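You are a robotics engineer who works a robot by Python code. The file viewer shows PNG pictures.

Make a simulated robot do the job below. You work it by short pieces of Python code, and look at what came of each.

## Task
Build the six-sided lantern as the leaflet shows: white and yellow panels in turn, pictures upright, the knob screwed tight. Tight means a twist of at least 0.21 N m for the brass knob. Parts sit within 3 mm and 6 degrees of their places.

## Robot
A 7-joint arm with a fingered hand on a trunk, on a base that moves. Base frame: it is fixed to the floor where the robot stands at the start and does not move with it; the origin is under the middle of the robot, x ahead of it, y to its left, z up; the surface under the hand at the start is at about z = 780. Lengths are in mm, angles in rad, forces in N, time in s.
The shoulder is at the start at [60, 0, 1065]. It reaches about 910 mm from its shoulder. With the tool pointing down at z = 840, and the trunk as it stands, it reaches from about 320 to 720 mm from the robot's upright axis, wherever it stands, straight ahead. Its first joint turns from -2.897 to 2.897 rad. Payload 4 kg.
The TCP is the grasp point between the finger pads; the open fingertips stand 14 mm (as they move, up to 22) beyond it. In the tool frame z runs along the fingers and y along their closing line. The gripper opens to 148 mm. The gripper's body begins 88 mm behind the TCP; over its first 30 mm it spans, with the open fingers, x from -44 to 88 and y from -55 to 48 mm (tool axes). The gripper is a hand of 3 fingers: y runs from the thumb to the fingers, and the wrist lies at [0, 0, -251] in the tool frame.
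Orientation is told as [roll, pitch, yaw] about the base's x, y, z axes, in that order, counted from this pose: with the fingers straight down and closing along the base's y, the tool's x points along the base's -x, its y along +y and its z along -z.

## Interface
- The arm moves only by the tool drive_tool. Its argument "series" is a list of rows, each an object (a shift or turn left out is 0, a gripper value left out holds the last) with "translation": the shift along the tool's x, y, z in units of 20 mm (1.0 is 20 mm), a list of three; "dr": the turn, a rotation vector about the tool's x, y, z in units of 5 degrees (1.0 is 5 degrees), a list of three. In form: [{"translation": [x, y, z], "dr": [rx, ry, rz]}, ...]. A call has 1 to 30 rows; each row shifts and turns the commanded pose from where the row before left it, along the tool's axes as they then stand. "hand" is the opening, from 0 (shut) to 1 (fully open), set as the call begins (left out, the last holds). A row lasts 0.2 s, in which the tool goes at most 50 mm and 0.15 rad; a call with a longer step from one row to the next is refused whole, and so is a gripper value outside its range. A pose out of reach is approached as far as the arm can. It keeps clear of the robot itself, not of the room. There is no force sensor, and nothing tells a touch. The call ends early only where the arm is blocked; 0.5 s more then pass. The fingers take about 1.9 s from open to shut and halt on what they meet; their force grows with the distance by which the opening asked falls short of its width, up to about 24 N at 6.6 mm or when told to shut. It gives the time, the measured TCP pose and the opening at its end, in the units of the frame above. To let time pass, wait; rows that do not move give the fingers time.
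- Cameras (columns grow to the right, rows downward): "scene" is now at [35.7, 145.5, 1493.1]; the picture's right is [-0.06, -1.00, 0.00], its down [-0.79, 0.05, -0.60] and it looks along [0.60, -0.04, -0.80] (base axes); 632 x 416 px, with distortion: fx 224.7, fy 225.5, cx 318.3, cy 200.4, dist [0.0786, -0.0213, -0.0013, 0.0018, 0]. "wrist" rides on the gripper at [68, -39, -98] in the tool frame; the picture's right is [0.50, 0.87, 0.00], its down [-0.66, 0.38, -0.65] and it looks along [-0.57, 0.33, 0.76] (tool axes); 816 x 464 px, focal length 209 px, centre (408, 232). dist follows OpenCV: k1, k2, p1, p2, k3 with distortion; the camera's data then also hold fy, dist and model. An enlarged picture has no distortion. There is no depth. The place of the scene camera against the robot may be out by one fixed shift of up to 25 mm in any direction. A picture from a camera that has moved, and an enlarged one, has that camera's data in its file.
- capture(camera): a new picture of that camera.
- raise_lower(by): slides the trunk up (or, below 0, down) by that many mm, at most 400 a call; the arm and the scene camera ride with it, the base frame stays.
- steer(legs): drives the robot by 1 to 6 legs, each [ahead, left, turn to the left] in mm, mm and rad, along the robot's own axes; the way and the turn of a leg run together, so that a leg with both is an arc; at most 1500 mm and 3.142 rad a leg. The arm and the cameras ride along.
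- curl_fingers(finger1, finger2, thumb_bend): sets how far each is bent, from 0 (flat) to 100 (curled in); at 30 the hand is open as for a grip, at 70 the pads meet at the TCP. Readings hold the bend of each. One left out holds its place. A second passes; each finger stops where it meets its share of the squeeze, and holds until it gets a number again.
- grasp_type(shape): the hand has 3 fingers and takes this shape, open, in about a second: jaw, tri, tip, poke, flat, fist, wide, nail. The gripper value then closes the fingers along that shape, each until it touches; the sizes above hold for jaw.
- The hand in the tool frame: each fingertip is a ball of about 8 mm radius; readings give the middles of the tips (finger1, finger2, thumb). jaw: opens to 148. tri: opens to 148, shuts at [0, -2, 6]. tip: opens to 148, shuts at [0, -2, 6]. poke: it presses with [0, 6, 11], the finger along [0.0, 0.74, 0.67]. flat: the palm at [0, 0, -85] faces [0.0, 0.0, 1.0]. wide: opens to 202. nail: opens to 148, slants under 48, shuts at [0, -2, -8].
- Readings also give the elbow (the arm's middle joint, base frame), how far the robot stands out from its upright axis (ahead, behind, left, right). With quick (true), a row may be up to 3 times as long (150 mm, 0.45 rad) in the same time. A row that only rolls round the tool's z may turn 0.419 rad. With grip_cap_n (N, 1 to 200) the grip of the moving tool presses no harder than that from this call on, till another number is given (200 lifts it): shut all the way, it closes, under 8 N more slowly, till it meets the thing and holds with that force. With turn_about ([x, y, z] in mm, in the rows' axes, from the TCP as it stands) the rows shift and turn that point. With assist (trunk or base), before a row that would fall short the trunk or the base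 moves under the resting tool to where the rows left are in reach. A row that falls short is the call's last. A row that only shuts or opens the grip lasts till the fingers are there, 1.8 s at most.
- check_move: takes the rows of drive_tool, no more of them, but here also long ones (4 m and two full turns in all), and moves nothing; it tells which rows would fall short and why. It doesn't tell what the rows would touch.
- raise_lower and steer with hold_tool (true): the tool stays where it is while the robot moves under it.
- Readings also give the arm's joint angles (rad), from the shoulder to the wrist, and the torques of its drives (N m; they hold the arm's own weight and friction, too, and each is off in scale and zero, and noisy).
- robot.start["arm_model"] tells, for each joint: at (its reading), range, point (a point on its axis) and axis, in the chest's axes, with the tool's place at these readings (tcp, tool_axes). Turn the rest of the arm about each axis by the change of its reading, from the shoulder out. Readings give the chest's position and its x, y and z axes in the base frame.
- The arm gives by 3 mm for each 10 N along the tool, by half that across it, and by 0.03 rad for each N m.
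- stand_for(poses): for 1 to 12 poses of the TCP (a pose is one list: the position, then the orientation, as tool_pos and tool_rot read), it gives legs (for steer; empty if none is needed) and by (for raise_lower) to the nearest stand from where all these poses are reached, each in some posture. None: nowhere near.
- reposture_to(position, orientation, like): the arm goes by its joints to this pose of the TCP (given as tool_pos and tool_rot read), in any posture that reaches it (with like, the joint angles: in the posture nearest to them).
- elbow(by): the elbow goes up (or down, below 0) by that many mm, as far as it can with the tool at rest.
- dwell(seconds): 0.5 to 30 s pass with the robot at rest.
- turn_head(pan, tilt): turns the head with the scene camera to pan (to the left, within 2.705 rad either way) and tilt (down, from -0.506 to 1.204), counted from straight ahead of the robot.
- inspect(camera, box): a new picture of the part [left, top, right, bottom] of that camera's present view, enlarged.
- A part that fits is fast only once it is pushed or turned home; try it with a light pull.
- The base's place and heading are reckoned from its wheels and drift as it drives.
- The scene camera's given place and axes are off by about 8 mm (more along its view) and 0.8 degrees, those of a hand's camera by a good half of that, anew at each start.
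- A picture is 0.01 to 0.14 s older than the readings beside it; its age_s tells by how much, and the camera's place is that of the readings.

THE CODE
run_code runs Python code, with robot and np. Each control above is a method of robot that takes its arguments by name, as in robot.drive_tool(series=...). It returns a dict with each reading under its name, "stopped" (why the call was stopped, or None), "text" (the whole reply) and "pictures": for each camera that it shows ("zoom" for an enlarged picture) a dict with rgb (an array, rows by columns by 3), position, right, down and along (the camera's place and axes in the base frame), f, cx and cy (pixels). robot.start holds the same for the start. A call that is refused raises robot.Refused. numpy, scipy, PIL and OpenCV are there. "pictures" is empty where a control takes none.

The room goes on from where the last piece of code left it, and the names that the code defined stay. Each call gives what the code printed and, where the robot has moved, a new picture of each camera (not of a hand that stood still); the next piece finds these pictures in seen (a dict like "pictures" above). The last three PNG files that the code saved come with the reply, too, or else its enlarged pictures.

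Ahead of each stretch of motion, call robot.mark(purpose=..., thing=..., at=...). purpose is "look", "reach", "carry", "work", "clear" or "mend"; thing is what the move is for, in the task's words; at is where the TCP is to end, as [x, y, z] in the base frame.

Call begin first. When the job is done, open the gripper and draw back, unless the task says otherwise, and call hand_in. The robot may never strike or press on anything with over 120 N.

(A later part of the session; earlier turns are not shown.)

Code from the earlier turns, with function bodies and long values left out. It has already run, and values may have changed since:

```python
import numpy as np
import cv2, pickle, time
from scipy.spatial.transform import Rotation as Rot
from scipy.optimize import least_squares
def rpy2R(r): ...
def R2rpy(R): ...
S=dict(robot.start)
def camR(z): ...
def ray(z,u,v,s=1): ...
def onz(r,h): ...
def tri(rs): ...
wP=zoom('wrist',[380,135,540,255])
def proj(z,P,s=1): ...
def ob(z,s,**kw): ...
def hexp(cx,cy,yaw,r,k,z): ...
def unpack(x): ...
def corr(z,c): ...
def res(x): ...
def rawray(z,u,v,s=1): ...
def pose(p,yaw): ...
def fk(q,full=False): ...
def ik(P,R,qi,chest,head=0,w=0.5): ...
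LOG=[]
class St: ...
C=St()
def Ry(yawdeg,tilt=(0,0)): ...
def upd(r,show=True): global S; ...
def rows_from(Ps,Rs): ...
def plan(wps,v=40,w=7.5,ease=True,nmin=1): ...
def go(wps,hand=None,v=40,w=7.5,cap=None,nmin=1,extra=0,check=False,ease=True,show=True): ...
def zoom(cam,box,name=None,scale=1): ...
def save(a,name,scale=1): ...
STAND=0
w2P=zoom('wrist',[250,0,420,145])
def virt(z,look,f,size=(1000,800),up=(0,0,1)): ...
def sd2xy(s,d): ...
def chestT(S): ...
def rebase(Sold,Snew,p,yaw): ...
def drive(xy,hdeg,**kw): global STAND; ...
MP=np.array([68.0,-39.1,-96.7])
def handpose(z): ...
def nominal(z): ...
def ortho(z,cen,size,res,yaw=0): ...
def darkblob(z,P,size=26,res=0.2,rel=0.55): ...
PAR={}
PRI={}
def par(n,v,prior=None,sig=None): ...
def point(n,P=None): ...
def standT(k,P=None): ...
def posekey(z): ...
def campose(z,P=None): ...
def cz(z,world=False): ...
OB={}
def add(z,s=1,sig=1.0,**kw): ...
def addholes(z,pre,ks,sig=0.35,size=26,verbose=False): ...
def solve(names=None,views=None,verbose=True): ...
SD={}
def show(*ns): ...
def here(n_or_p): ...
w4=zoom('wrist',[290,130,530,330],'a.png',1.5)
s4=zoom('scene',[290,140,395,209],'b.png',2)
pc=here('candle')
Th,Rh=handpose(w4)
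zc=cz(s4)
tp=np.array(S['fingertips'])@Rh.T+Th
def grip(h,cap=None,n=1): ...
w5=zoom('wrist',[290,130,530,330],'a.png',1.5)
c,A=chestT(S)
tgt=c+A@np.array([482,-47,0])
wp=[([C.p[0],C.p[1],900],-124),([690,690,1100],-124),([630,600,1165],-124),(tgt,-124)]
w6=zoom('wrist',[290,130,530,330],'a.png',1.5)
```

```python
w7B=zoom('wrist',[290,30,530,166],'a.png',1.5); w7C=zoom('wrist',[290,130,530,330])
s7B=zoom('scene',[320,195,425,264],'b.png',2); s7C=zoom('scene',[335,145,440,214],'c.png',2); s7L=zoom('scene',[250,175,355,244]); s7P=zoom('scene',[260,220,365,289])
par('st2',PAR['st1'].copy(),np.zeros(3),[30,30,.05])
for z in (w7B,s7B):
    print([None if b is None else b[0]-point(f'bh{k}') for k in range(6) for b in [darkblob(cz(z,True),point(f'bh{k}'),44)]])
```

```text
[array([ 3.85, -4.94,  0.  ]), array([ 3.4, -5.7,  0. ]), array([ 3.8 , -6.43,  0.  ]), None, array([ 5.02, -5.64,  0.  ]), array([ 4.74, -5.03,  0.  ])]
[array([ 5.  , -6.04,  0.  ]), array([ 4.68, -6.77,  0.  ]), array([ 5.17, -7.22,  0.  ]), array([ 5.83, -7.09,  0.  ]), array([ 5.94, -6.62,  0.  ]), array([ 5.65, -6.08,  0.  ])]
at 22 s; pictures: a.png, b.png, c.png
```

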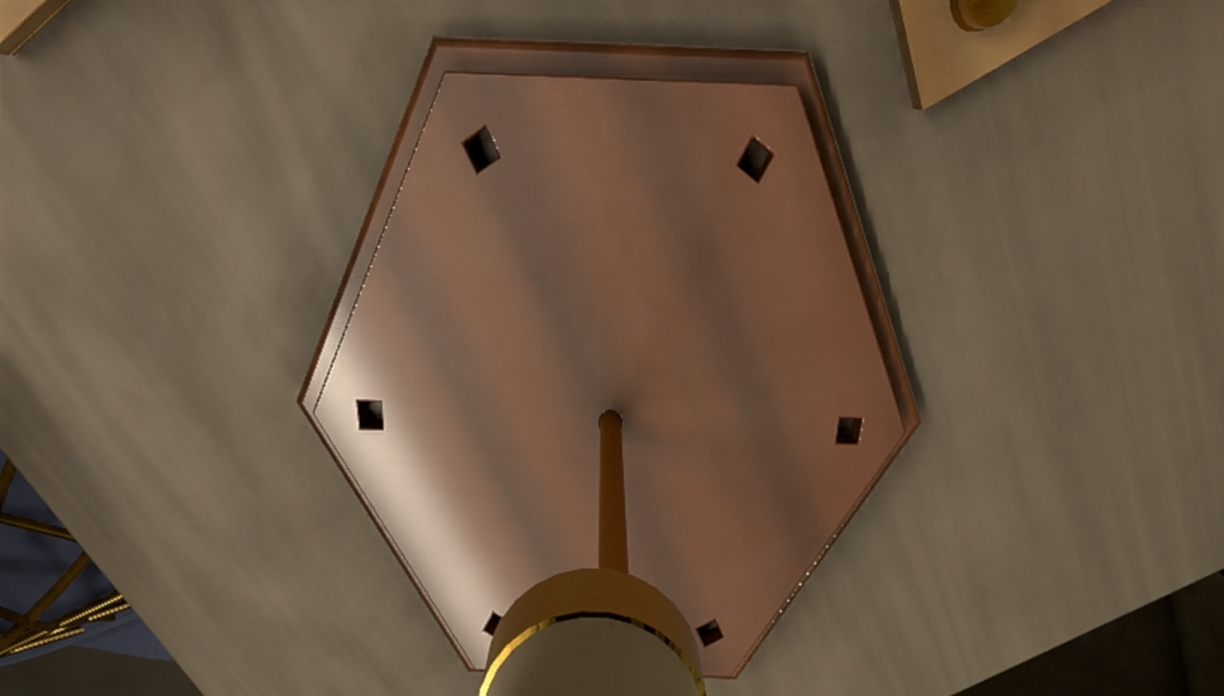

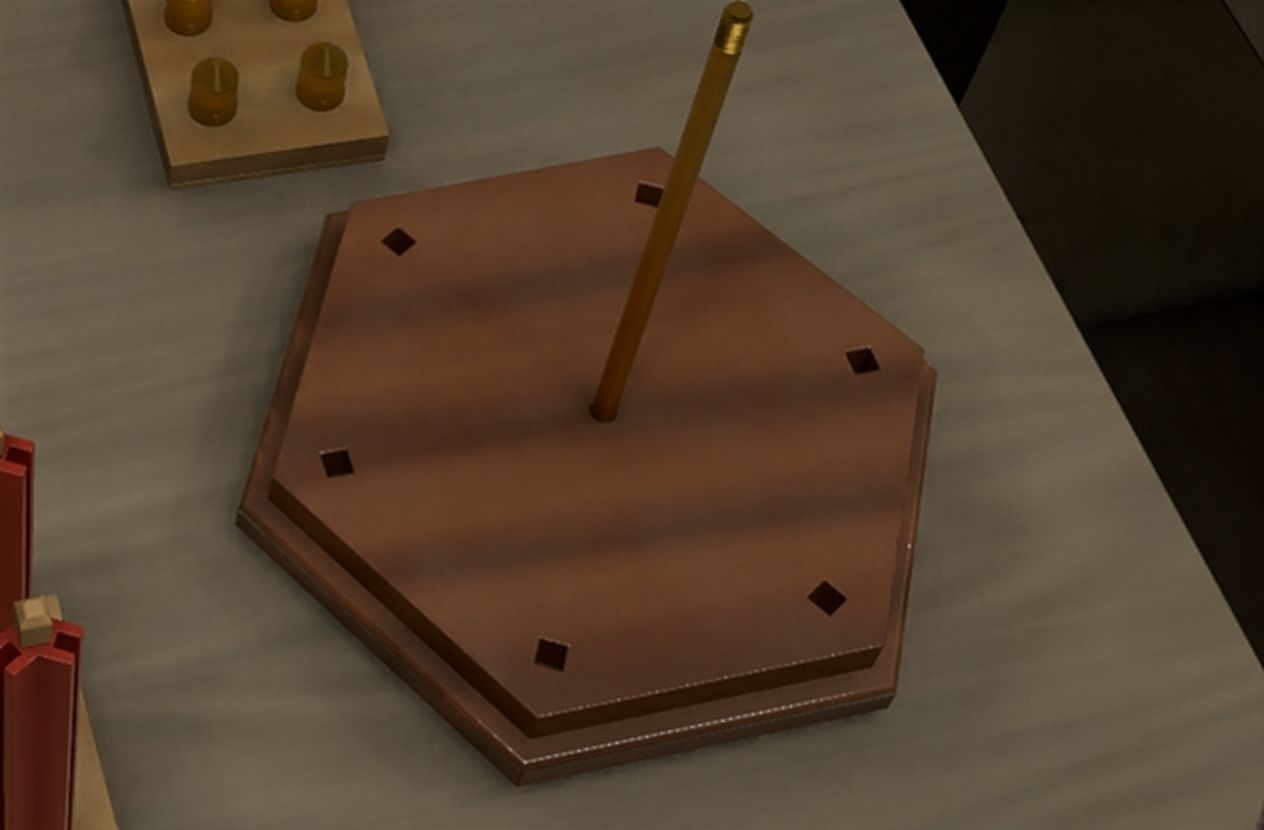

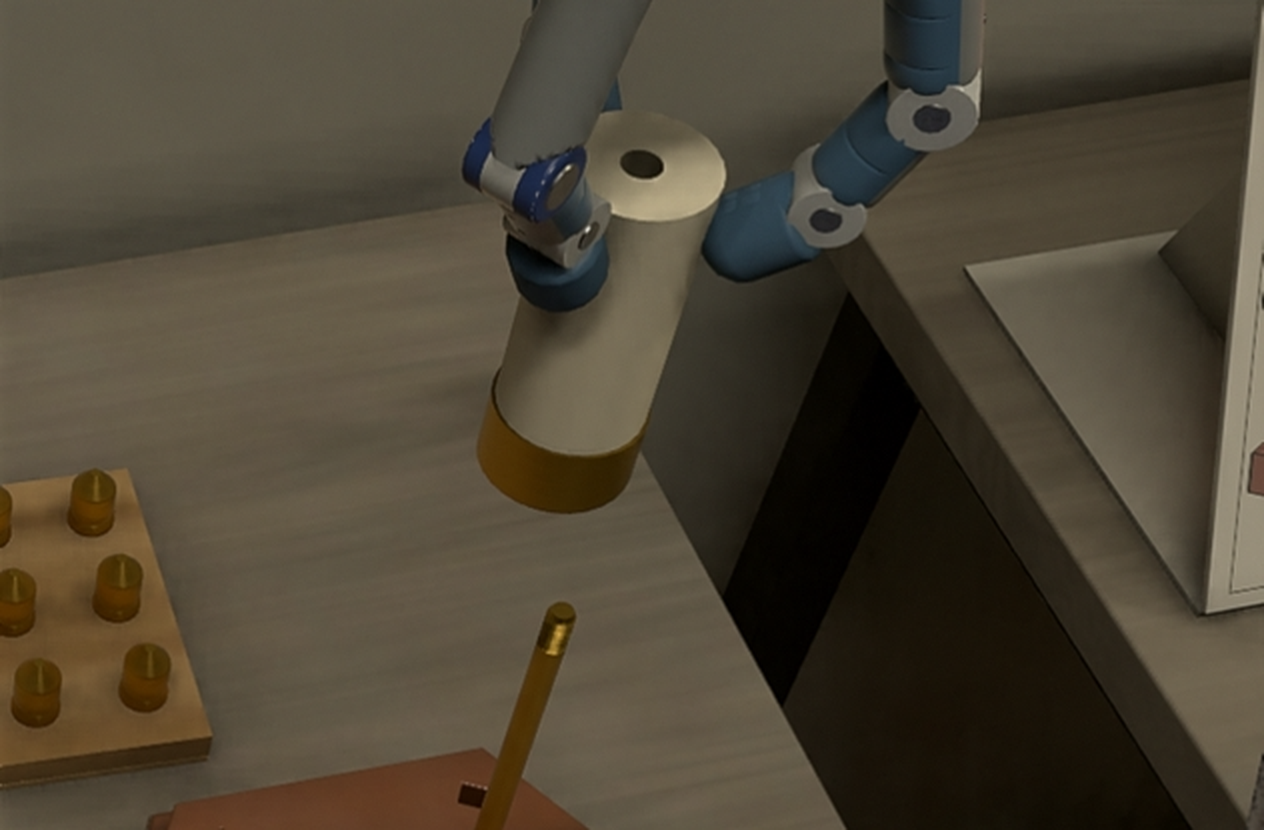

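```python
HP={}
def reg(z):
    HP[posekey(z)]=handpose(z); par(posekey(z),np.zeros(6),None,[.4,.4,.4,.001,.001,.001])
def hand(z,P=None):
    P=P or PAR; k=posekey(z); T,R=HP[k]; e=P[k]; Re=Rot.from_rotvec(e[3:]).as_matrix()
    return T+R@MP+e[:3]-Re@R@MP,Re@R
def solve(names=None,views=None,verbose=True):
    names=names or list(PAR); sz=[len(PAR[n]) for n in names]; ix=np.cumsum([0]+sz)
    obs=[o for o in OB.values() if o[1] and (views is None or any(o[0] is v for v in views))]
    oa=[np.array(list(d.values())) for z,d in obs]
    def f(x):
        P=dict(PAR); P.update({n:x[ix[i]:ix[i+1]] for i,n in enumerate(names)}); r=[]; pc={}
        for (z,d),o in zip(obs,oa):
            T,R=campose(z,P); Rs,ts=standT(z['stand'],P)
            for n in d:
                if n not in pc: pc[n]=point(n,P)
            X0=np.array([pc[n] for n in d]); X=X0@Rs.T+ts; m=np.array([n[:2]=='T_' for n in d])
            if m.any(): Th,Rh=hand(z,P); X[m]=X0[m]@Rh.T+Th
            q=(X-T)@R
            r.append((np.c_[q[:,0]/q[:,2]*z['f']+z['cx']-o[:,0],q[:,1]/q[:,2]*z['f']+z['cy']-o[:,1]]/o[:,2:]).ravel())
        for n in names:
            if n in PRI: r.append((P[n]-PRI[n][0])/PRI[n][1])
        return np.concatenate(r)
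    s=least_squares(f,np.concatenate([PAR[n] for n in names]),x_scale='jac',loss='soft_l1',f_scale=2,max_nfev=25)
    sd=np.sqrt(np.diag(np.linalg.pinv(s.jac.T@s.jac)))
    for i,n in enumerate(names): PAR[n]=s.x[ix[i]:ix[i+1]]; SD[n]=sd[ix[i]:ix[i+1]]
    lab=[(z.get('id'),n) for z,d in obs for n in d]; e=np.linalg.norm(s.fun[:2*len(lab)].reshape(-1,2),axis=1)
    if verbose: print('rms',np.sqrt(np.mean(e**2)).round(2),'outliers',[(l,round(float(x),1)) for l,x in zip(lab,e) if x>3])
PAR['st2']=PAR['st2']+[5,-6.5,0]
reg(w7B); reg(w5); reg(w6)
addholes(w7B,'bh',[0,1,2,5],0.5); addholes(s7B,'bh',range(5)); addholes(s7L,'lh',range(6))
add(s7B,2,0.5,rodtop=(738,11)); add(s7C,2,0.5,rodtop=(562,611))
par('T_candle',[0,0,-4],None,[0.5,0.5,10])
add(s7C,2,0.5,T_candle=(642,163)); add(w7C,1.5,0.7,T_candle=(595,353))
solve(); show('cs','cw','base','bz','rodz','tz','st2','T_candle',posekey(w7B))
print('rod',here('rodtop'),'hand',hand(w7B)[0])
from scipy.ndimage import map_coordinates, gaussian_filter1d
def findedges(z,P,Pn,rng=6,minmag=3):
    """P: 3D points on an edge, Pn: nearby points along the edge; gives pixel points, normals, strengths"""
    a=proj(z,P);t=proj(z,Pn)-a;t/=np.linalg.norm(t,axis=1)[:,None];n=np.c_[-t[:,1],t[:,0]]
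    s=np.arange(-rng-2,rng+2.01,0.25); prof=0
    im=z['rgb'].astype(np.float32)
    for o in(-1.5,0,1.5):
        q=a[:,None]+s[None,:,None]*n[:,None]+o*t[:,None]-0.5
        prof=prof+np.stack([map_coordinates(im[...,c],[q[...,1],q[...,0]],order=1,mode='nearest') for c in range(3)],-1)/3
    g=np.linalg.norm(gaussian_filter1d(prof,3,axis=1,order=1),axis=2)*4
    gw=g*np.exp(-0.5*(s/rng/1.2)**2); gw[:,:8]=0; gw[:,-8:]=0
    k=gw.argmax(1); i=np.arange(len(k)); d=0.5*(g[i,k-1]-g[i,k+1])/np.minimum(g[i,k-1]-2*g[i,k]+g[i,k+1],-1e-6)
    H,W=im.shape[:2]
    ok=(g[i,k]>minmag)&(a[:,0]>2)&(a[:,0]<W-2)&(a[:,1]>2)&(a[:,1]<H-2)
    return a+n*(s[k]+0.25*np.clip(d,-1,1))[:,None],n,ok
def fitedges(model,x0,prior=None,rngs=(8,4,2.5),verbose=True):
    """model(x) -> list of (view, P, Pn)"""
    x=np.array(x0,float)
    for rng in rngs:
        E=[findedges(z,P,Pn,rng) for z,P,Pn in model(x)]
        def f(y):
            r=[((proj(z,P)-e)*n).sum(1)*ok for (z,P,Pn),(e,n,ok) in zip(model(y),E)]
            if prior is not None: r.append(prior(y))
            return np.concatenate(r)
        s=least_squares(f,x,loss='cauchy',f_scale=max(0.5,rng/4),x_scale='jac'); x=s.x
    if verbose: print('edge fit: n',sum(e[2].sum() for e in E),'median',np.median(np.abs(s.fun[s.fun!=0])).round(2),'p85',np.percentile(np.abs(s.fun[s.fun!=0]),85).round(2))
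    return x
def overlay(z,pts,name=None,scale=1.5,gain=1.3,crop=None):
    im=np.clip(cv2.resize(z['rgb'],None,fx=scale,fy=scale,interpolation=cv2.INTER_CUBIC)*gain,0,255).astype(np.uint8)
    for P in pts:
        for q in proj(z,P,scale): cv2.circle(im,(int((q[0]-.5)*16),int((q[1]-.5)*16)),16,(0,255,0),-1,cv2.LINE_AA,4)
    if crop is not None: im=im[crop[1]:crop[3],crop[0]:crop[2]]
    if name: save(im,name)
    return im
def arc(z,cen,r,half=80,far=False,n=30,ax=(0,0,1),mid=None):
    v=z['position']-cen; a0=np.arctan2(v[1],v[0])+(np.pi if far else 0) if mid is None else mid
    a=a0+np.radians(np.linspace(-half,half,n)); ax=np.array(ax,float)/ax[2]
    def c(a): d=np.c_[r*np.cos(a),r*np.sin(a)]; return cen+np.c_[d,-d@ax[:2]]
    return (z,c(a),c(a+0.01))
Th,Rh=hand(w7B); zw,zs=cz(w7C),cz(s7C)
def m(x): return [arc(zw,x[:3],x[3],55),arc(zs,x[:3],x[3],80),arc(zw,x[:3]+[0,0,x[4]],x[3],65),arc(zs,x[:3]+[0,0,x[4]],x[3],75)]
x=fitedges(m,np.r_[Th+Rh@[0,0,87],19.5,16],rngs=(10,6,3))
print('foot',x,'in tool',Rh.T@(x[:3]-Th))
overlay(zw,[m(x)[0][1],m(x)[2][1]],'a.png'); overlay(zs,[m(x)[1][1],m(x)[3][1],here('rodtop')],'b.png',2)
```

```text
rms 1.05 outliers [((None, 'bb3'), 4.8), ((None, 'bb3'), 4.4), ((None, 'h1'), 3.7)]
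cs [-19.08  -9.87   5.01   0.46   0.2    0.87] +- [1.68 1.74 2.26 0.04 0.12 0.15]
cw [ 2.88 -0.25  4.48 -0.22 -0.24  0.51] +- [0.59 1.66 1.95 0.05 0.13 0.14]
base [ 628.73 -155.92    0.67] +- [0.56 0.56 0.  ]
bz [811.91] +- [2.5]
rodz [1020.35] +- [2.5]
tz [781.46] +- [2.47]
st2 [3.56 7.46 0.01] +- [0.39 0.53 0.  ]
T_candle [-0.06  0.9  -5.23] +- [0.31 0.42 2.52]
hp22.1 [ 0.22 -0.35 -0.05  0.   -0.05 -0.02] +- [0.37 0.39 0.35 0.05 0.05 0.05]
rod [ 634.   -148.47 1020.35] hand [ 633.91 -131.53 1172.35]
edge fit: n 120 median 0.39 p85 1.02
foot [ 634.05 -132.91 1082.05   18.59   21.21] in tool [-0.58  1.21 90.31]
at 22 s; pictures: a.png, b.png
```

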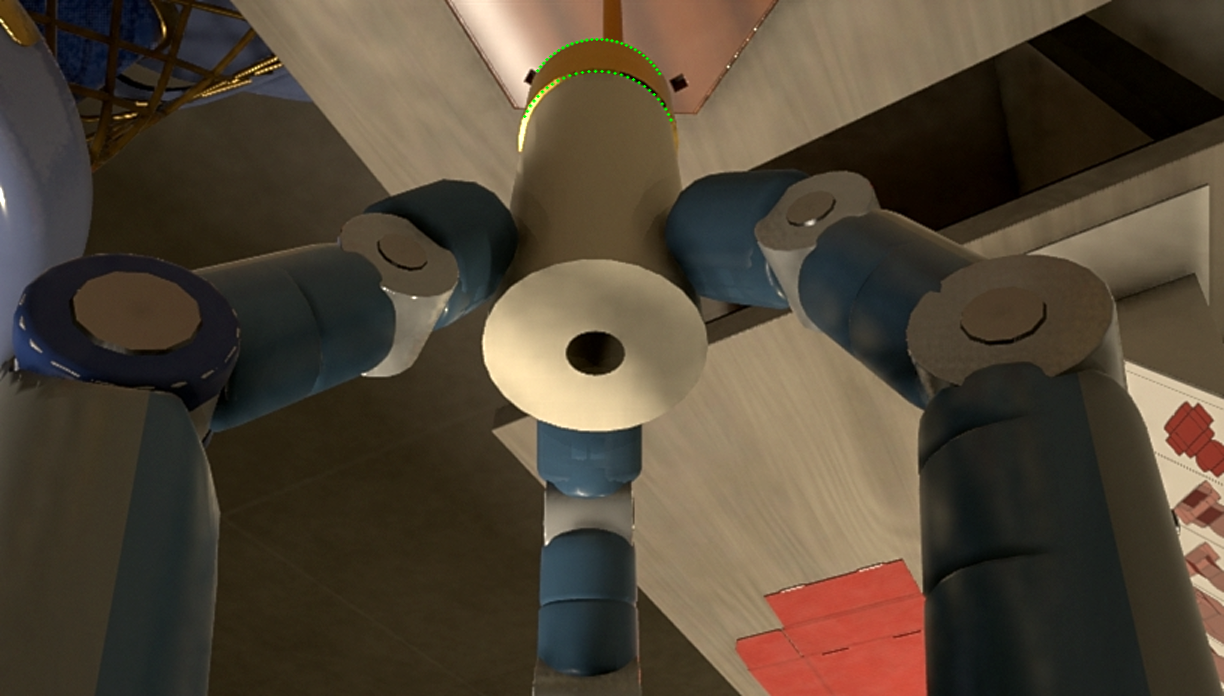

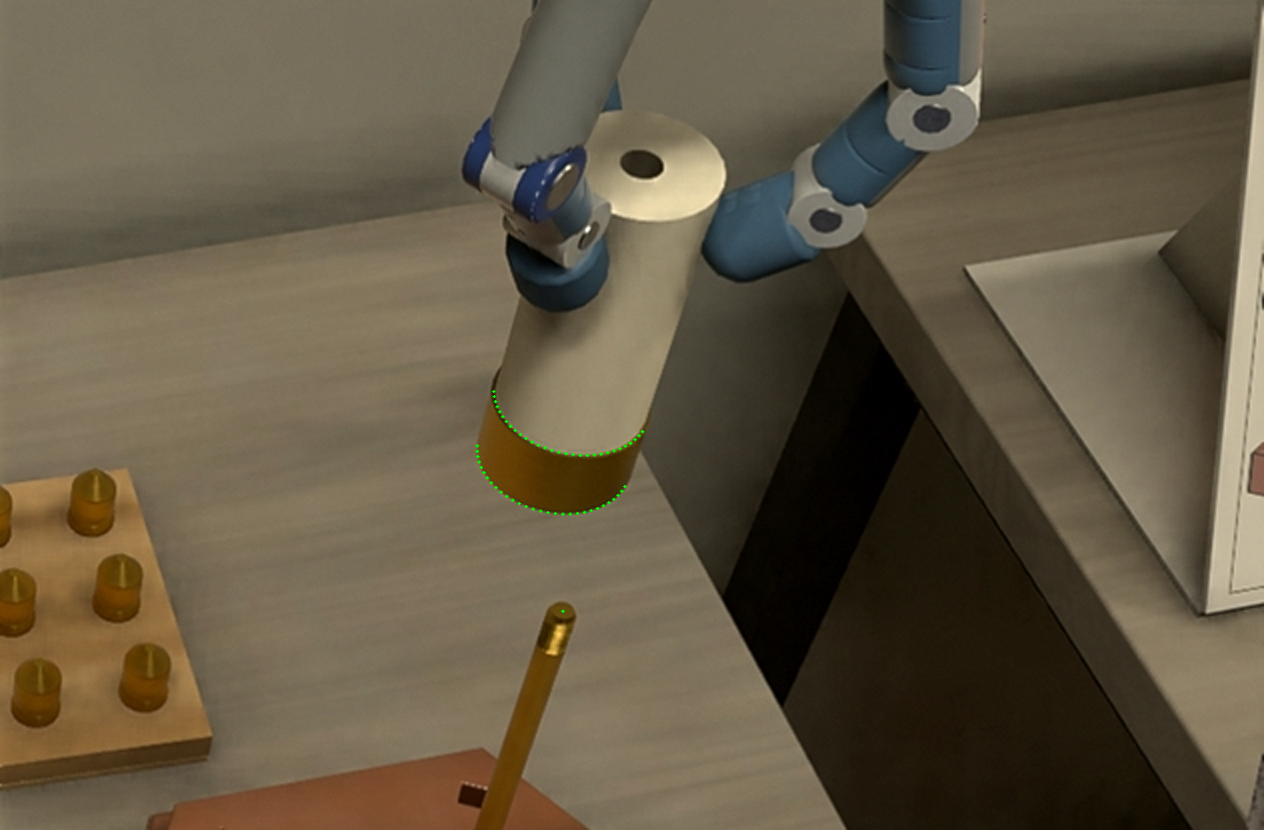

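```python
def m(x): return [arc(zw,x[:3],x[3],55),arc(zs,x[:3],x[3],80),arc(zw,x[:3]+[0,0,x[4]],x[5],65),arc(zs,x[:3]+[0,0,x[4]],x[5],75)]
x=fitedges(m,np.r_[x,18],rngs=(4,3)); foot=x; footT=Rh.T@(x[:3]-Th); print('foot',x,'in tool',footT)
def shift(d,dyaw=0,**kw): return go([(C.p+np.array(d,float),C.yaw+dyaw)],**kw)
C.p=Th.copy()
d=here('rodtop')+[0,0,9]-x[:3]; print(d)
robot.mark(purpose='carry',thing='candle',at=[634,-148,945])
go([(C.p+d*[1,1,0.6],C.yaw),(C.p+d,C.yaw)],v=18)
w8B=zoom('wrist',[290,30,530,166]); w8C=zoom('wrist',[340,100,476,177],'a.png',1.5); s8C=zoom('scene',[325,165,430,234],'b.png',2); s8B=zoom('scene',[320,195,425,264])
reg(w8B)
```

```text
edge fit: n 120 median 0.09 p85 0.18
foot [ 634.42 -133.11 1081.82   18.68   19.93   17.82] in tool [-0.44  1.6  90.54]
[ -0.42 -15.36 -52.47]
t 24.2 stop None pos [632.8, -146.8, 1118.4] err [-0.69  0.09 -1.49] rerr [0.02 0.24 0.24] w 30.0 q [-0.086, 0.262, -0.278, 1.747, 0.077, 1.147, 0.654] chest [146.4, -96.2, 1154.7]
at 24 s; pictures: scene, wrist, a.png, b.png
```

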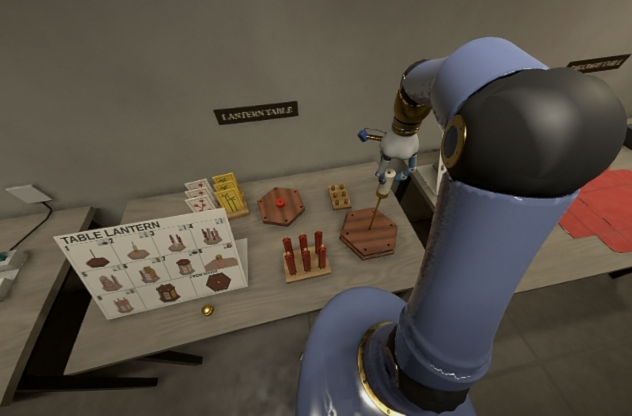

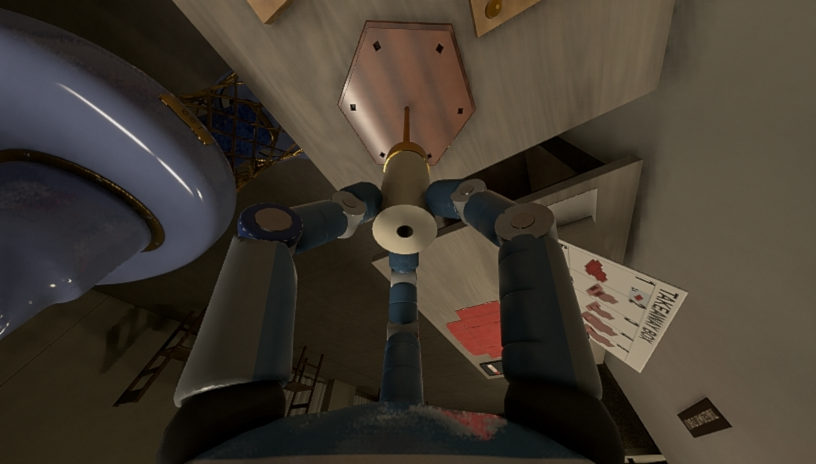

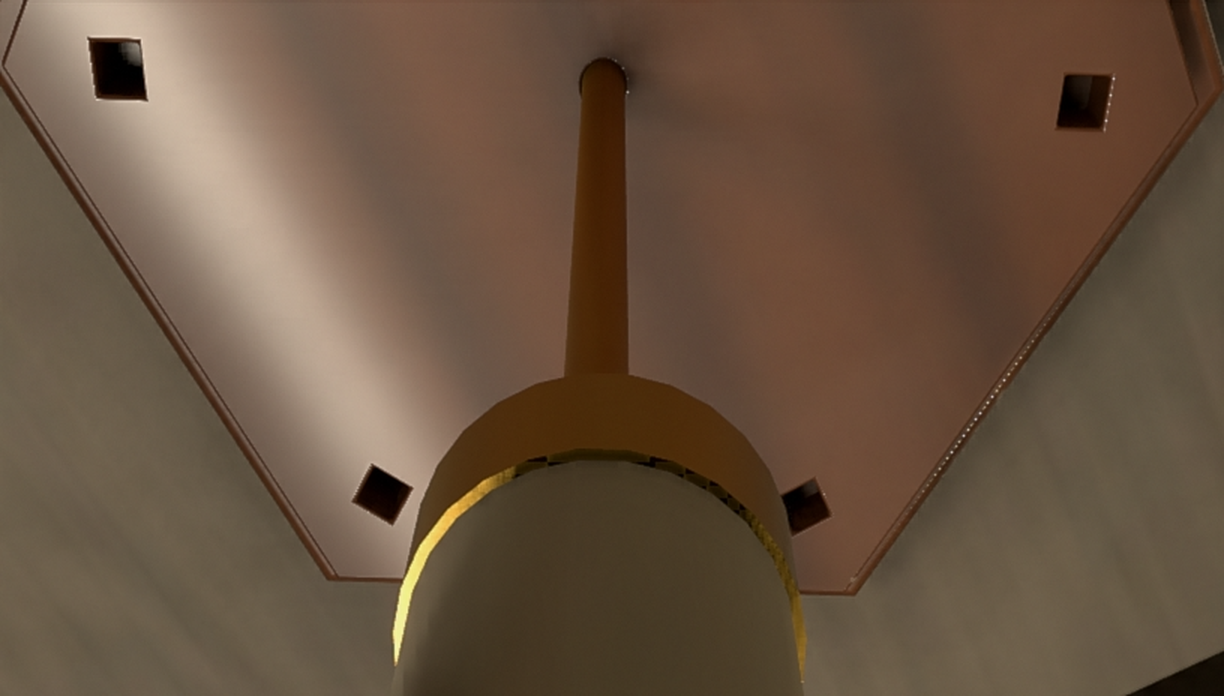

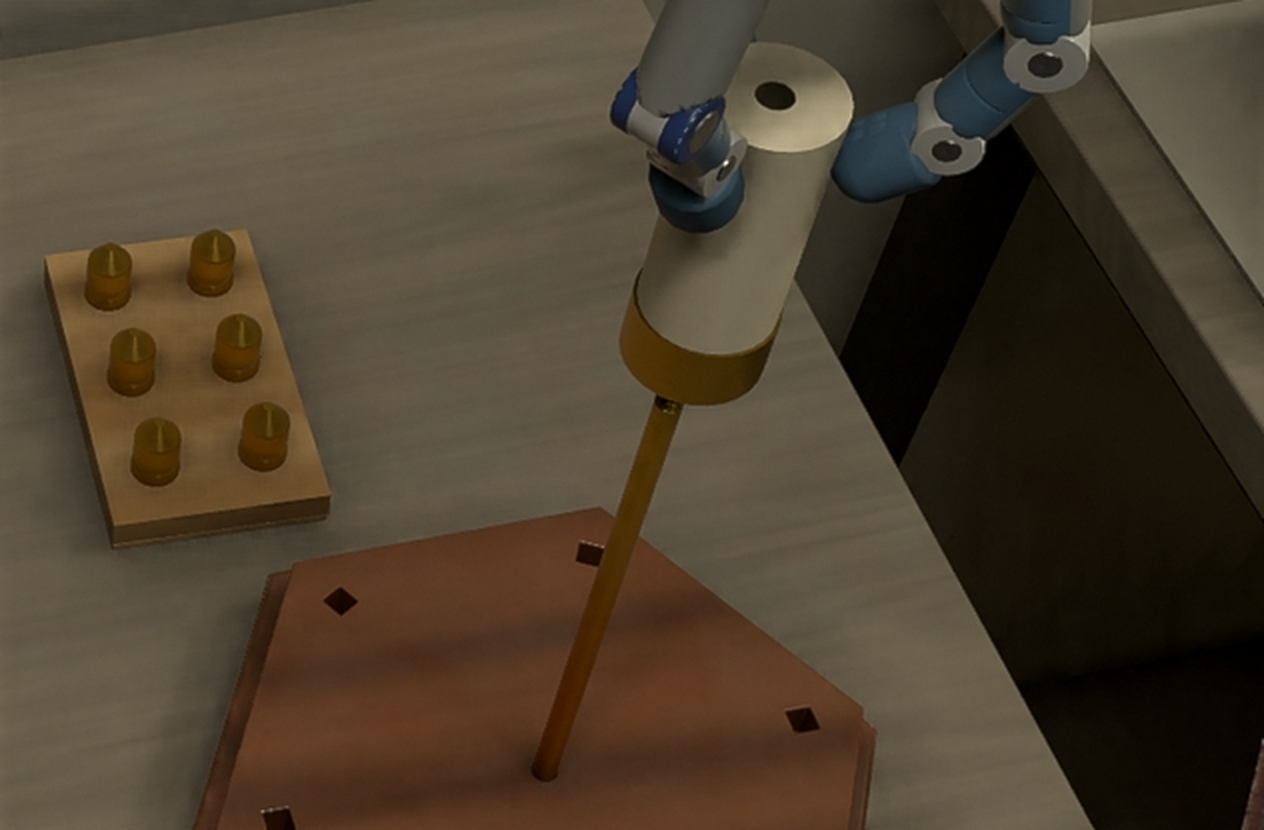

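```python
addholes(w8C,'bh',[2,3,5],0.8); addholes(w8B,'bh',[0,1],0.5); add(s8C,2,0.5,T_candle=(775,96))
solve(); show('cs','cw','T_candle',posekey(w8B))
def sil(z,A,B,r,n=20):
    out=[];t=np.linspace(0,1,n)[:,None];P=A+(B-A)*t;ax=(B-A)/np.linalg.norm(B-A)
    s=np.cross(ax,z['position']-A);s/=np.linalg.norm(s)
    return [(z,P+k*r*s,P+k*r*s+ax) for k in(1,-1)]
Th,Rh=hand(w8B); zw,zs=cz(w8C),cz(s8C)
x=fitedges(m,np.r_[Th+Rh@footT,foot[3:]],rngs=(6,3)); print('foot',x,Rh.T@(x[:3]-Th))
def mr(y):
    P=lambda h:np.r_[y[:2]+y[2:4]*(h-1020)/200,h]
    return sil(zw,P(830),P(955),y[4])+sil(zs,P(830),P(1000),y[4])
y=fitedges(mr,np.r_[here('rodtop')[:2],0,0,4],rngs=(5,3)); print('rod',y,here('rodtop'),'offset',y[:2]-x[:2],'hand',Th)
```

```text
rms 1.03 outliers [((None, 'bb3'), 4.9), ((None, 'bb3'), 4.4), ((None, 'h1'), 3.6)]
cs [-20.81 -10.27   5.36   0.46   0.31   1.02] +- [1.52 1.73 2.25 0.04 0.11 0.14]
cw [ 3.5  -0.11  4.65 -0.22 -0.36  0.65] +- [0.54 1.66 1.94 0.05 0.12 0.13]
T_candle [-0.08  1.34 -5.17] +- [0.27 0.41 2.51]
hp24.2 [ 0.17 -0.74  0.07 -0.04 -0.03  0.  ] +- [0.33 0.39 0.3  0.05 0.05 0.05]
edge fit: n 117 median 0.11 p85 0.43
foot [ 634.18 -149.46 1029.09   18.84   19.62   17.9 ] [-0.23  2.34 89.65]
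edge fit: n 80 median 0.1 p85 0.2
rod [ 633.7  -148.05   -0.34   -0.04    3.89] [ 633.87 -148.15 1020.35] offset [-0.48  1.4 ] hand [ 633.04 -147.49 1118.74]
at 24 s; pictures: none, as the robot has not moved
```

```python
C.p=Th.copy()
go([(C.p+[-0.45,1.3,-4],C.yaw),(C.p+[-0.45,1.3,-30],C.yaw)],v=6)
w9=zoom('wrist',[290,60,530,290],'a.png',1.5); s9=zoom('scene',[325,165,430,234],'b.png',2); reg(w9)
print(S['joint torques'],LOG[-2]['S']['joint torques'])
```

```text
t 26.1 stop None pos [632.8, -146.5, 1089.2] err [ 0.21 -0.31  0.46] rerr [0.02 0.24 0.24] w 29.7 q [-0.084, 0.291, -0.272, 1.801, 0.087, 1.063, 0.648] chest [146.3, -96.1, 1154.7]
[-0.56, -12.26, -0.42, -6.69, 0.12, -0.01, -0.01] [-0.23, -12.02, -0.49, -6.98, 0.13, 0.04, -0.03]
at 26 s; pictures: scene, wrist, a.png, b.png
```

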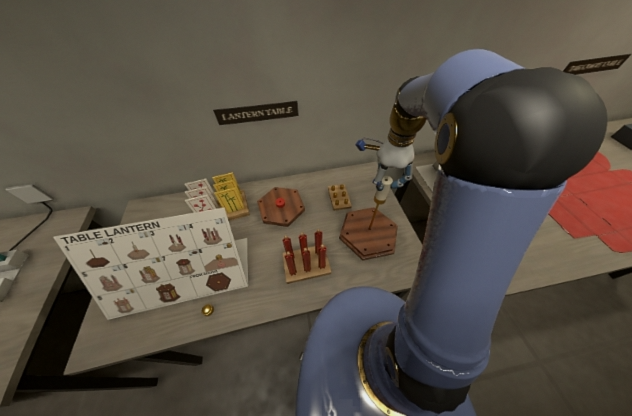

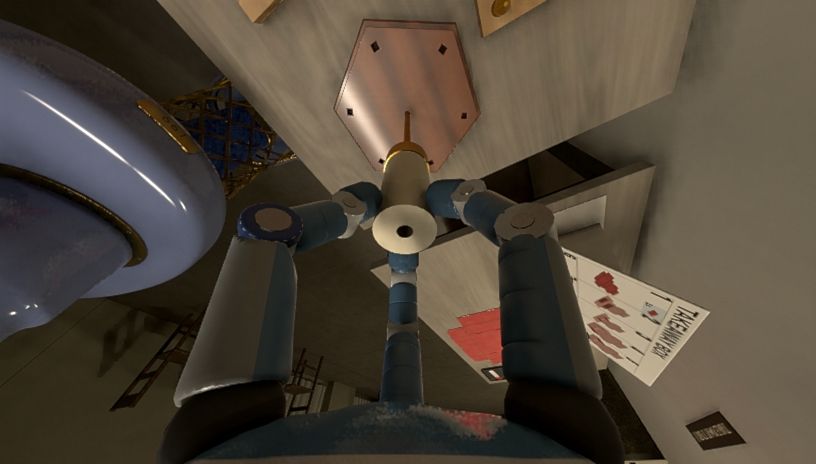

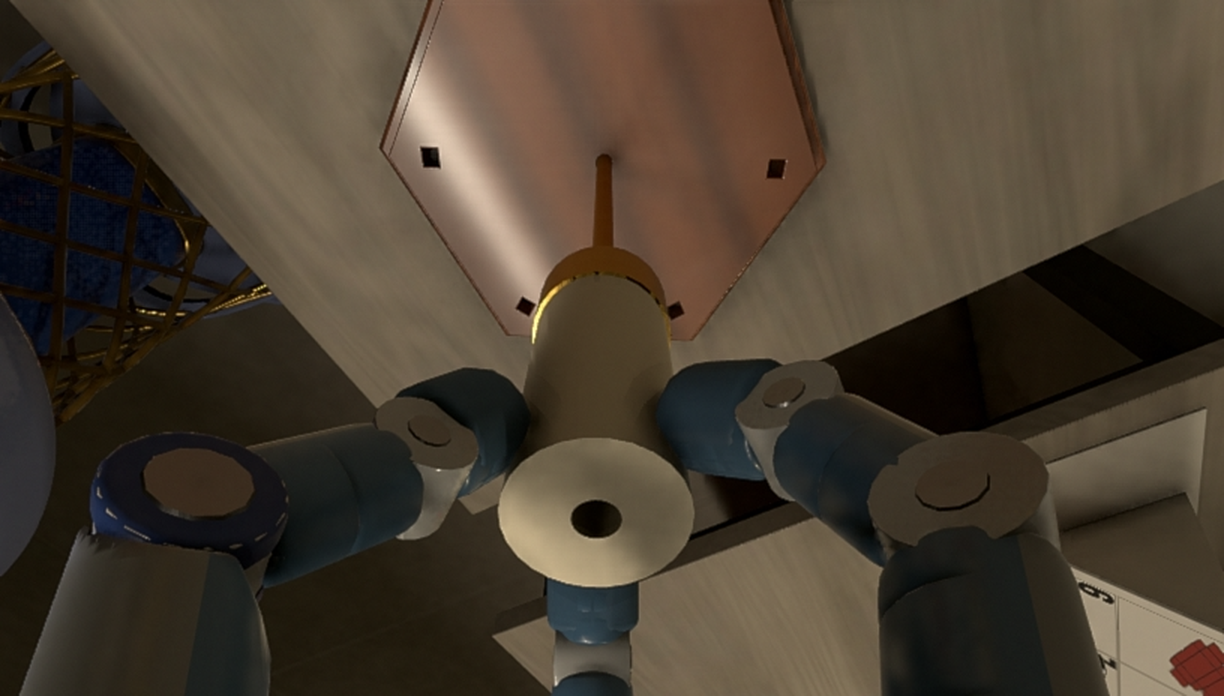

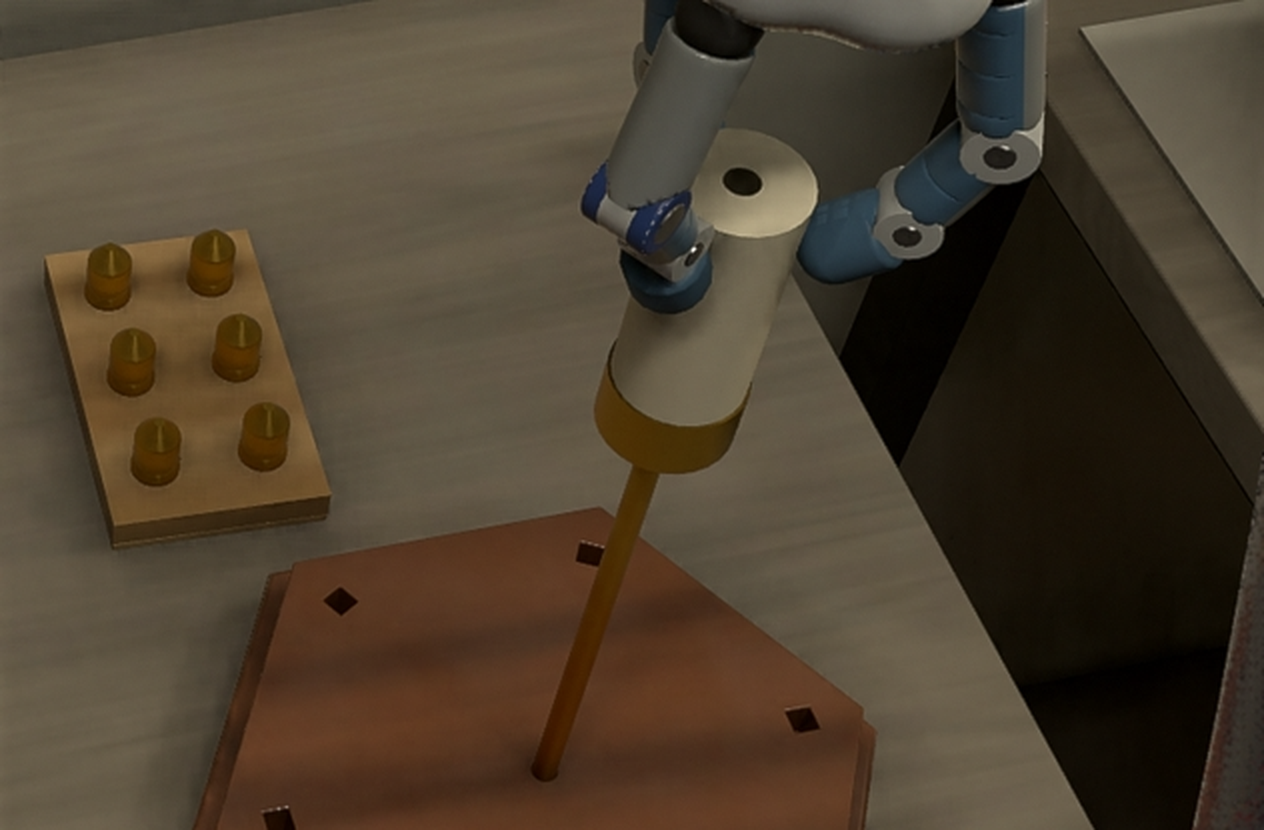

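```python
go([(np.r_[C.p[:2],944],C.yaw)],v=22)
w10=zoom('wrist',[250,30,570,400],'a.png',1.5); reg(w10); print(S['joint torques'])
s10=zoom('scene',[320,180,425,249],'b.png',2)
if abs(S['tool_pos'][2]-944)<2.5:
    robot.mark(purpose='clear',thing='candle',at=[float(C.p[0]),float(C.p[1]),944])
    grip(0.29)
    w11=zoom('wrist',[250,30,570,400],'c.png',1.5); reg(w11)
```

```text
t 28.2 stop None pos [631.6, -146.9, 943.7] err [-0.99 -0.71 -0.3 ] rerr [0.02 0.24 0.24] w 29.6 q [-0.037, 0.532, -0.222, 1.957, 0.176, 0.675, 0.574] chest [146.8, -96.3, 1154.7]
[-0.59, -14.63, -0.36, -3.79, 0.15, 0.57, -0.05]
t 29.3 stop None pos [629.2, -146.5, 945.2] err [-3.39 -0.31  1.2 ] rerr [0.02 0.24 0.24] w 43.3 q [-0.037, 0.531, -0.222, 1.958, 0.176, 0.675, 0.574] chest [146.3, -96.1, 1154.7]
[[24.8, 15.0, 6.9], [-24.4, 14.9, 5.6], [0.0, -28.6, 5.7]] [59.0, 58.0, 59.0]
at 29 s; pictures: scene, wrist, a.png, b.png, c.png
```

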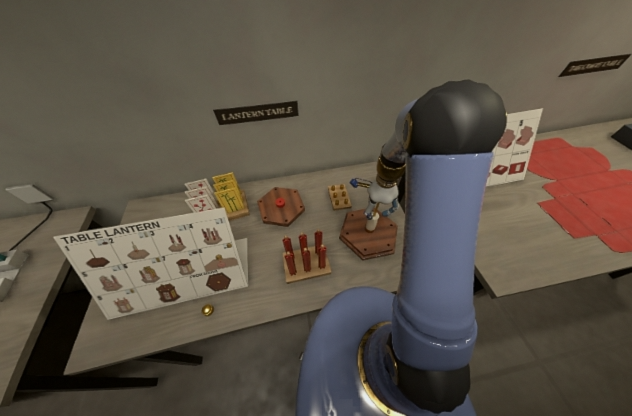

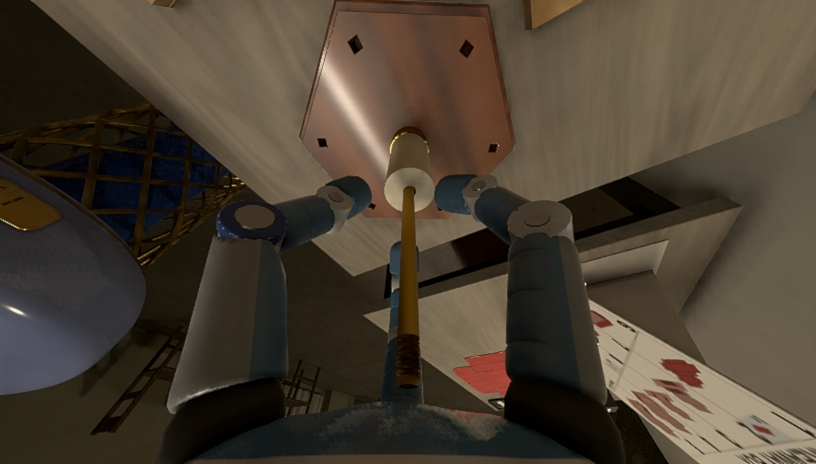

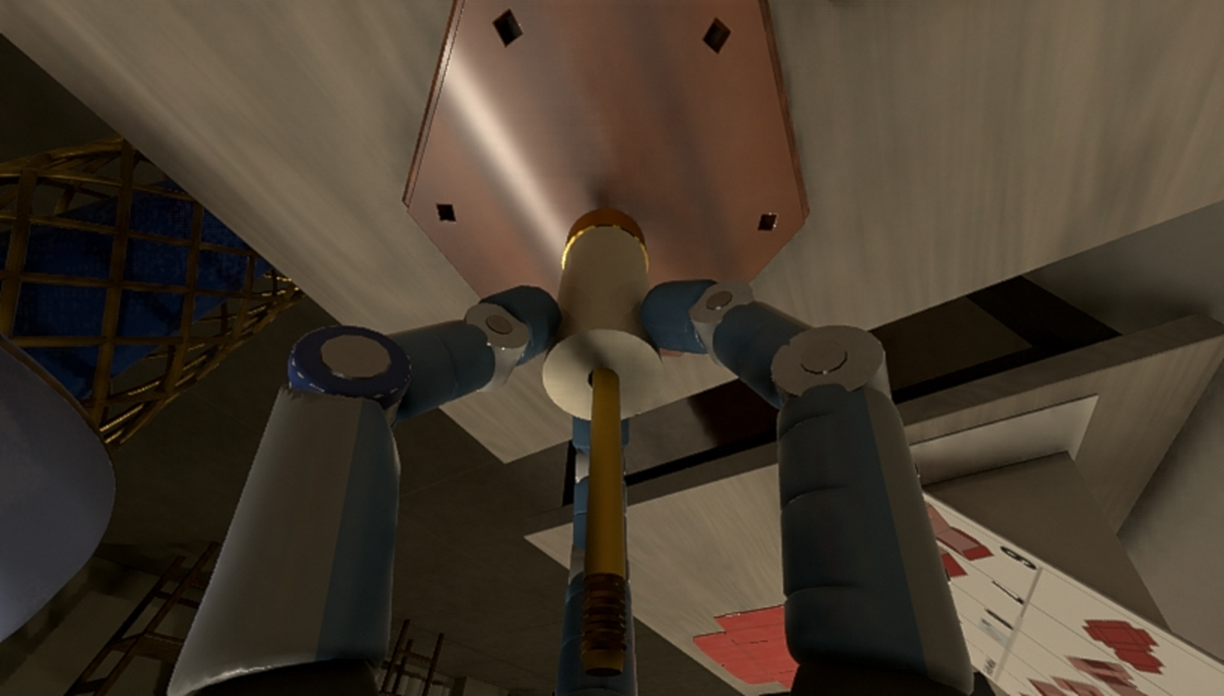

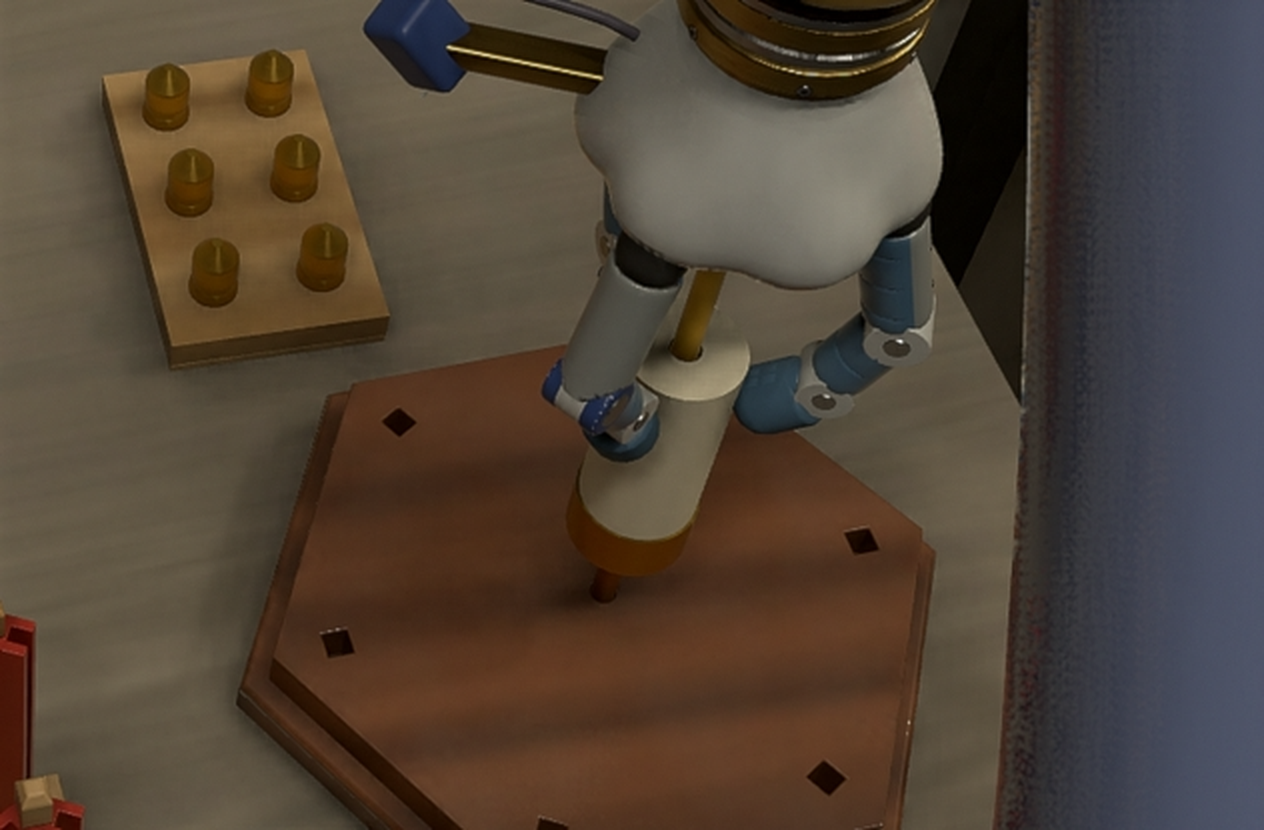

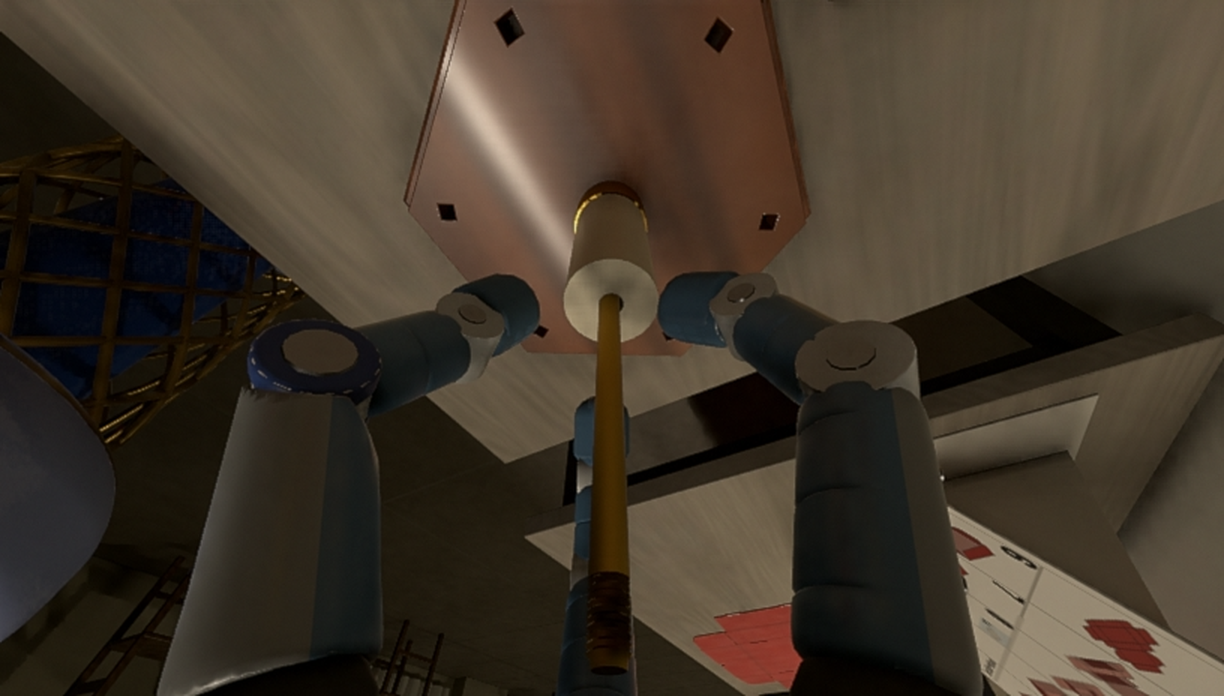

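```python
w11B=zoom('wrist',[290,25,530,161]); s11B=zoom('scene',[320,195,425,264],'b.png',2); s11P=zoom('scene',[260,220,365,289],'c.png',2)
addholes(w11B,'bh',[0,1,2,5],0.7,verbose=True); addholes(s11B,'bh',range(5))
add(w11,1.5,0.7,rodtop=(609,670))
solve(); show('cs','cw','base','bz','rodz','tz','st2','pgrid','rh',posekey(w11))
print([(n,PAR[n][:3].round(1),np.degrees(PAR[n][3:]).round(2)) for n in PAR if n[:2]=='hp'])
tiles=[]
for z,ids in [(w2P,[1,2,4]),(wP,[0,1,2])]:
    tiles.append(np.hstack([ortho(cz(z,True),point(f'p{i}')-[0,0,13],40,0.1,np.degrees(PAR['pgrid'][2]))[0] for i in ids]))
im=np.clip(np.vstack(tiles)*1.5,0,255).astype(np.uint8)
im[::50,::4]=(0,255,0); im[::4,::50]=(0,255,0)
save(im,'a.png')
```

```text
rms 1.03 outliers [((None, 'bb3'), 5.0), ((None, 'bb3'), 4.5), ((None, 'h1'), 3.5)]
cs [-21.4  -10.68   5.52   0.43   0.36   1.08] +- [1.37 1.7  2.2  0.04 0.1  0.13]
cw [ 3.95 -0.22  4.71 -0.22 -0.45  0.71] +- [0.46 1.66 1.92 0.05 0.11 0.12]
base [ 627.76 -156.16    0.67] +- [0.45 0.51 0.  ]
bz [812.12] +- [2.5]
rodz [1020.82] +- [2.5]
tz [781.53] +- [2.48]
st2 [4.06 8.02 0.01] +- [0.34 0.44 0.  ]
pgrid [496.37  40.88   0.15  54.91  52.19 961.83] +- [0.41 0.34 0.   0.26 0.14 2.51]
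rh [89.96] +- [0.12]
hp29.3 [ 0.76  0.06 -0.19  0.   -0.04 -0.04] +- [0.39 0.31 0.32 0.05 0.05 0.05]
[('hp0.0', array([-0.1,  0.2,  1. ]), array([-0.03,  0.  ,  0.  ])), ('hp1.7', array([-0.1,  0. ,  0. ]), array([0.02, 0.01, 0.05])), ('hp6.1', array([ 0.3, -1.8, -0.5]), array([-0.06, -0.05,  0.01])), ('hp9.2', array([-0.6,  0.5,  0.2]), array([-0.  ,  0.07, -0.  ])), ('hp12.0', array([-0.2, -0.1,  0.1]), array([-0.01,  0.01, -0.01])), ('hp15.3', array([-0.1,  0.4, -0.3]), array([ 0.02,  0.  , -0.  ])), ('hp22.1', array([-0.1,  0.1, -0.1]), array([ 0.02,  0.01, -0.01])), ('hp18.2', array([ 0.,  0., -0.]), array([-0., -0.,  0.])), ('hp24.2', array([-0. , -0.7,  0.1]), array([-0.04,  0.  ,  0.02])), ('hp26.1', array([ 0.,  0., -0.]), array([ 0., -0.,  0.])), ('hp28.2', array([-0.,  0., -0.]), array([0., 0., 0.])), ('hp29.3', array([ 0.8,  0.1, -0.2]), array([ 0.  , -0.04, -0.04]))]
at 29 s; pictures: b.png, c.png, a.png
```

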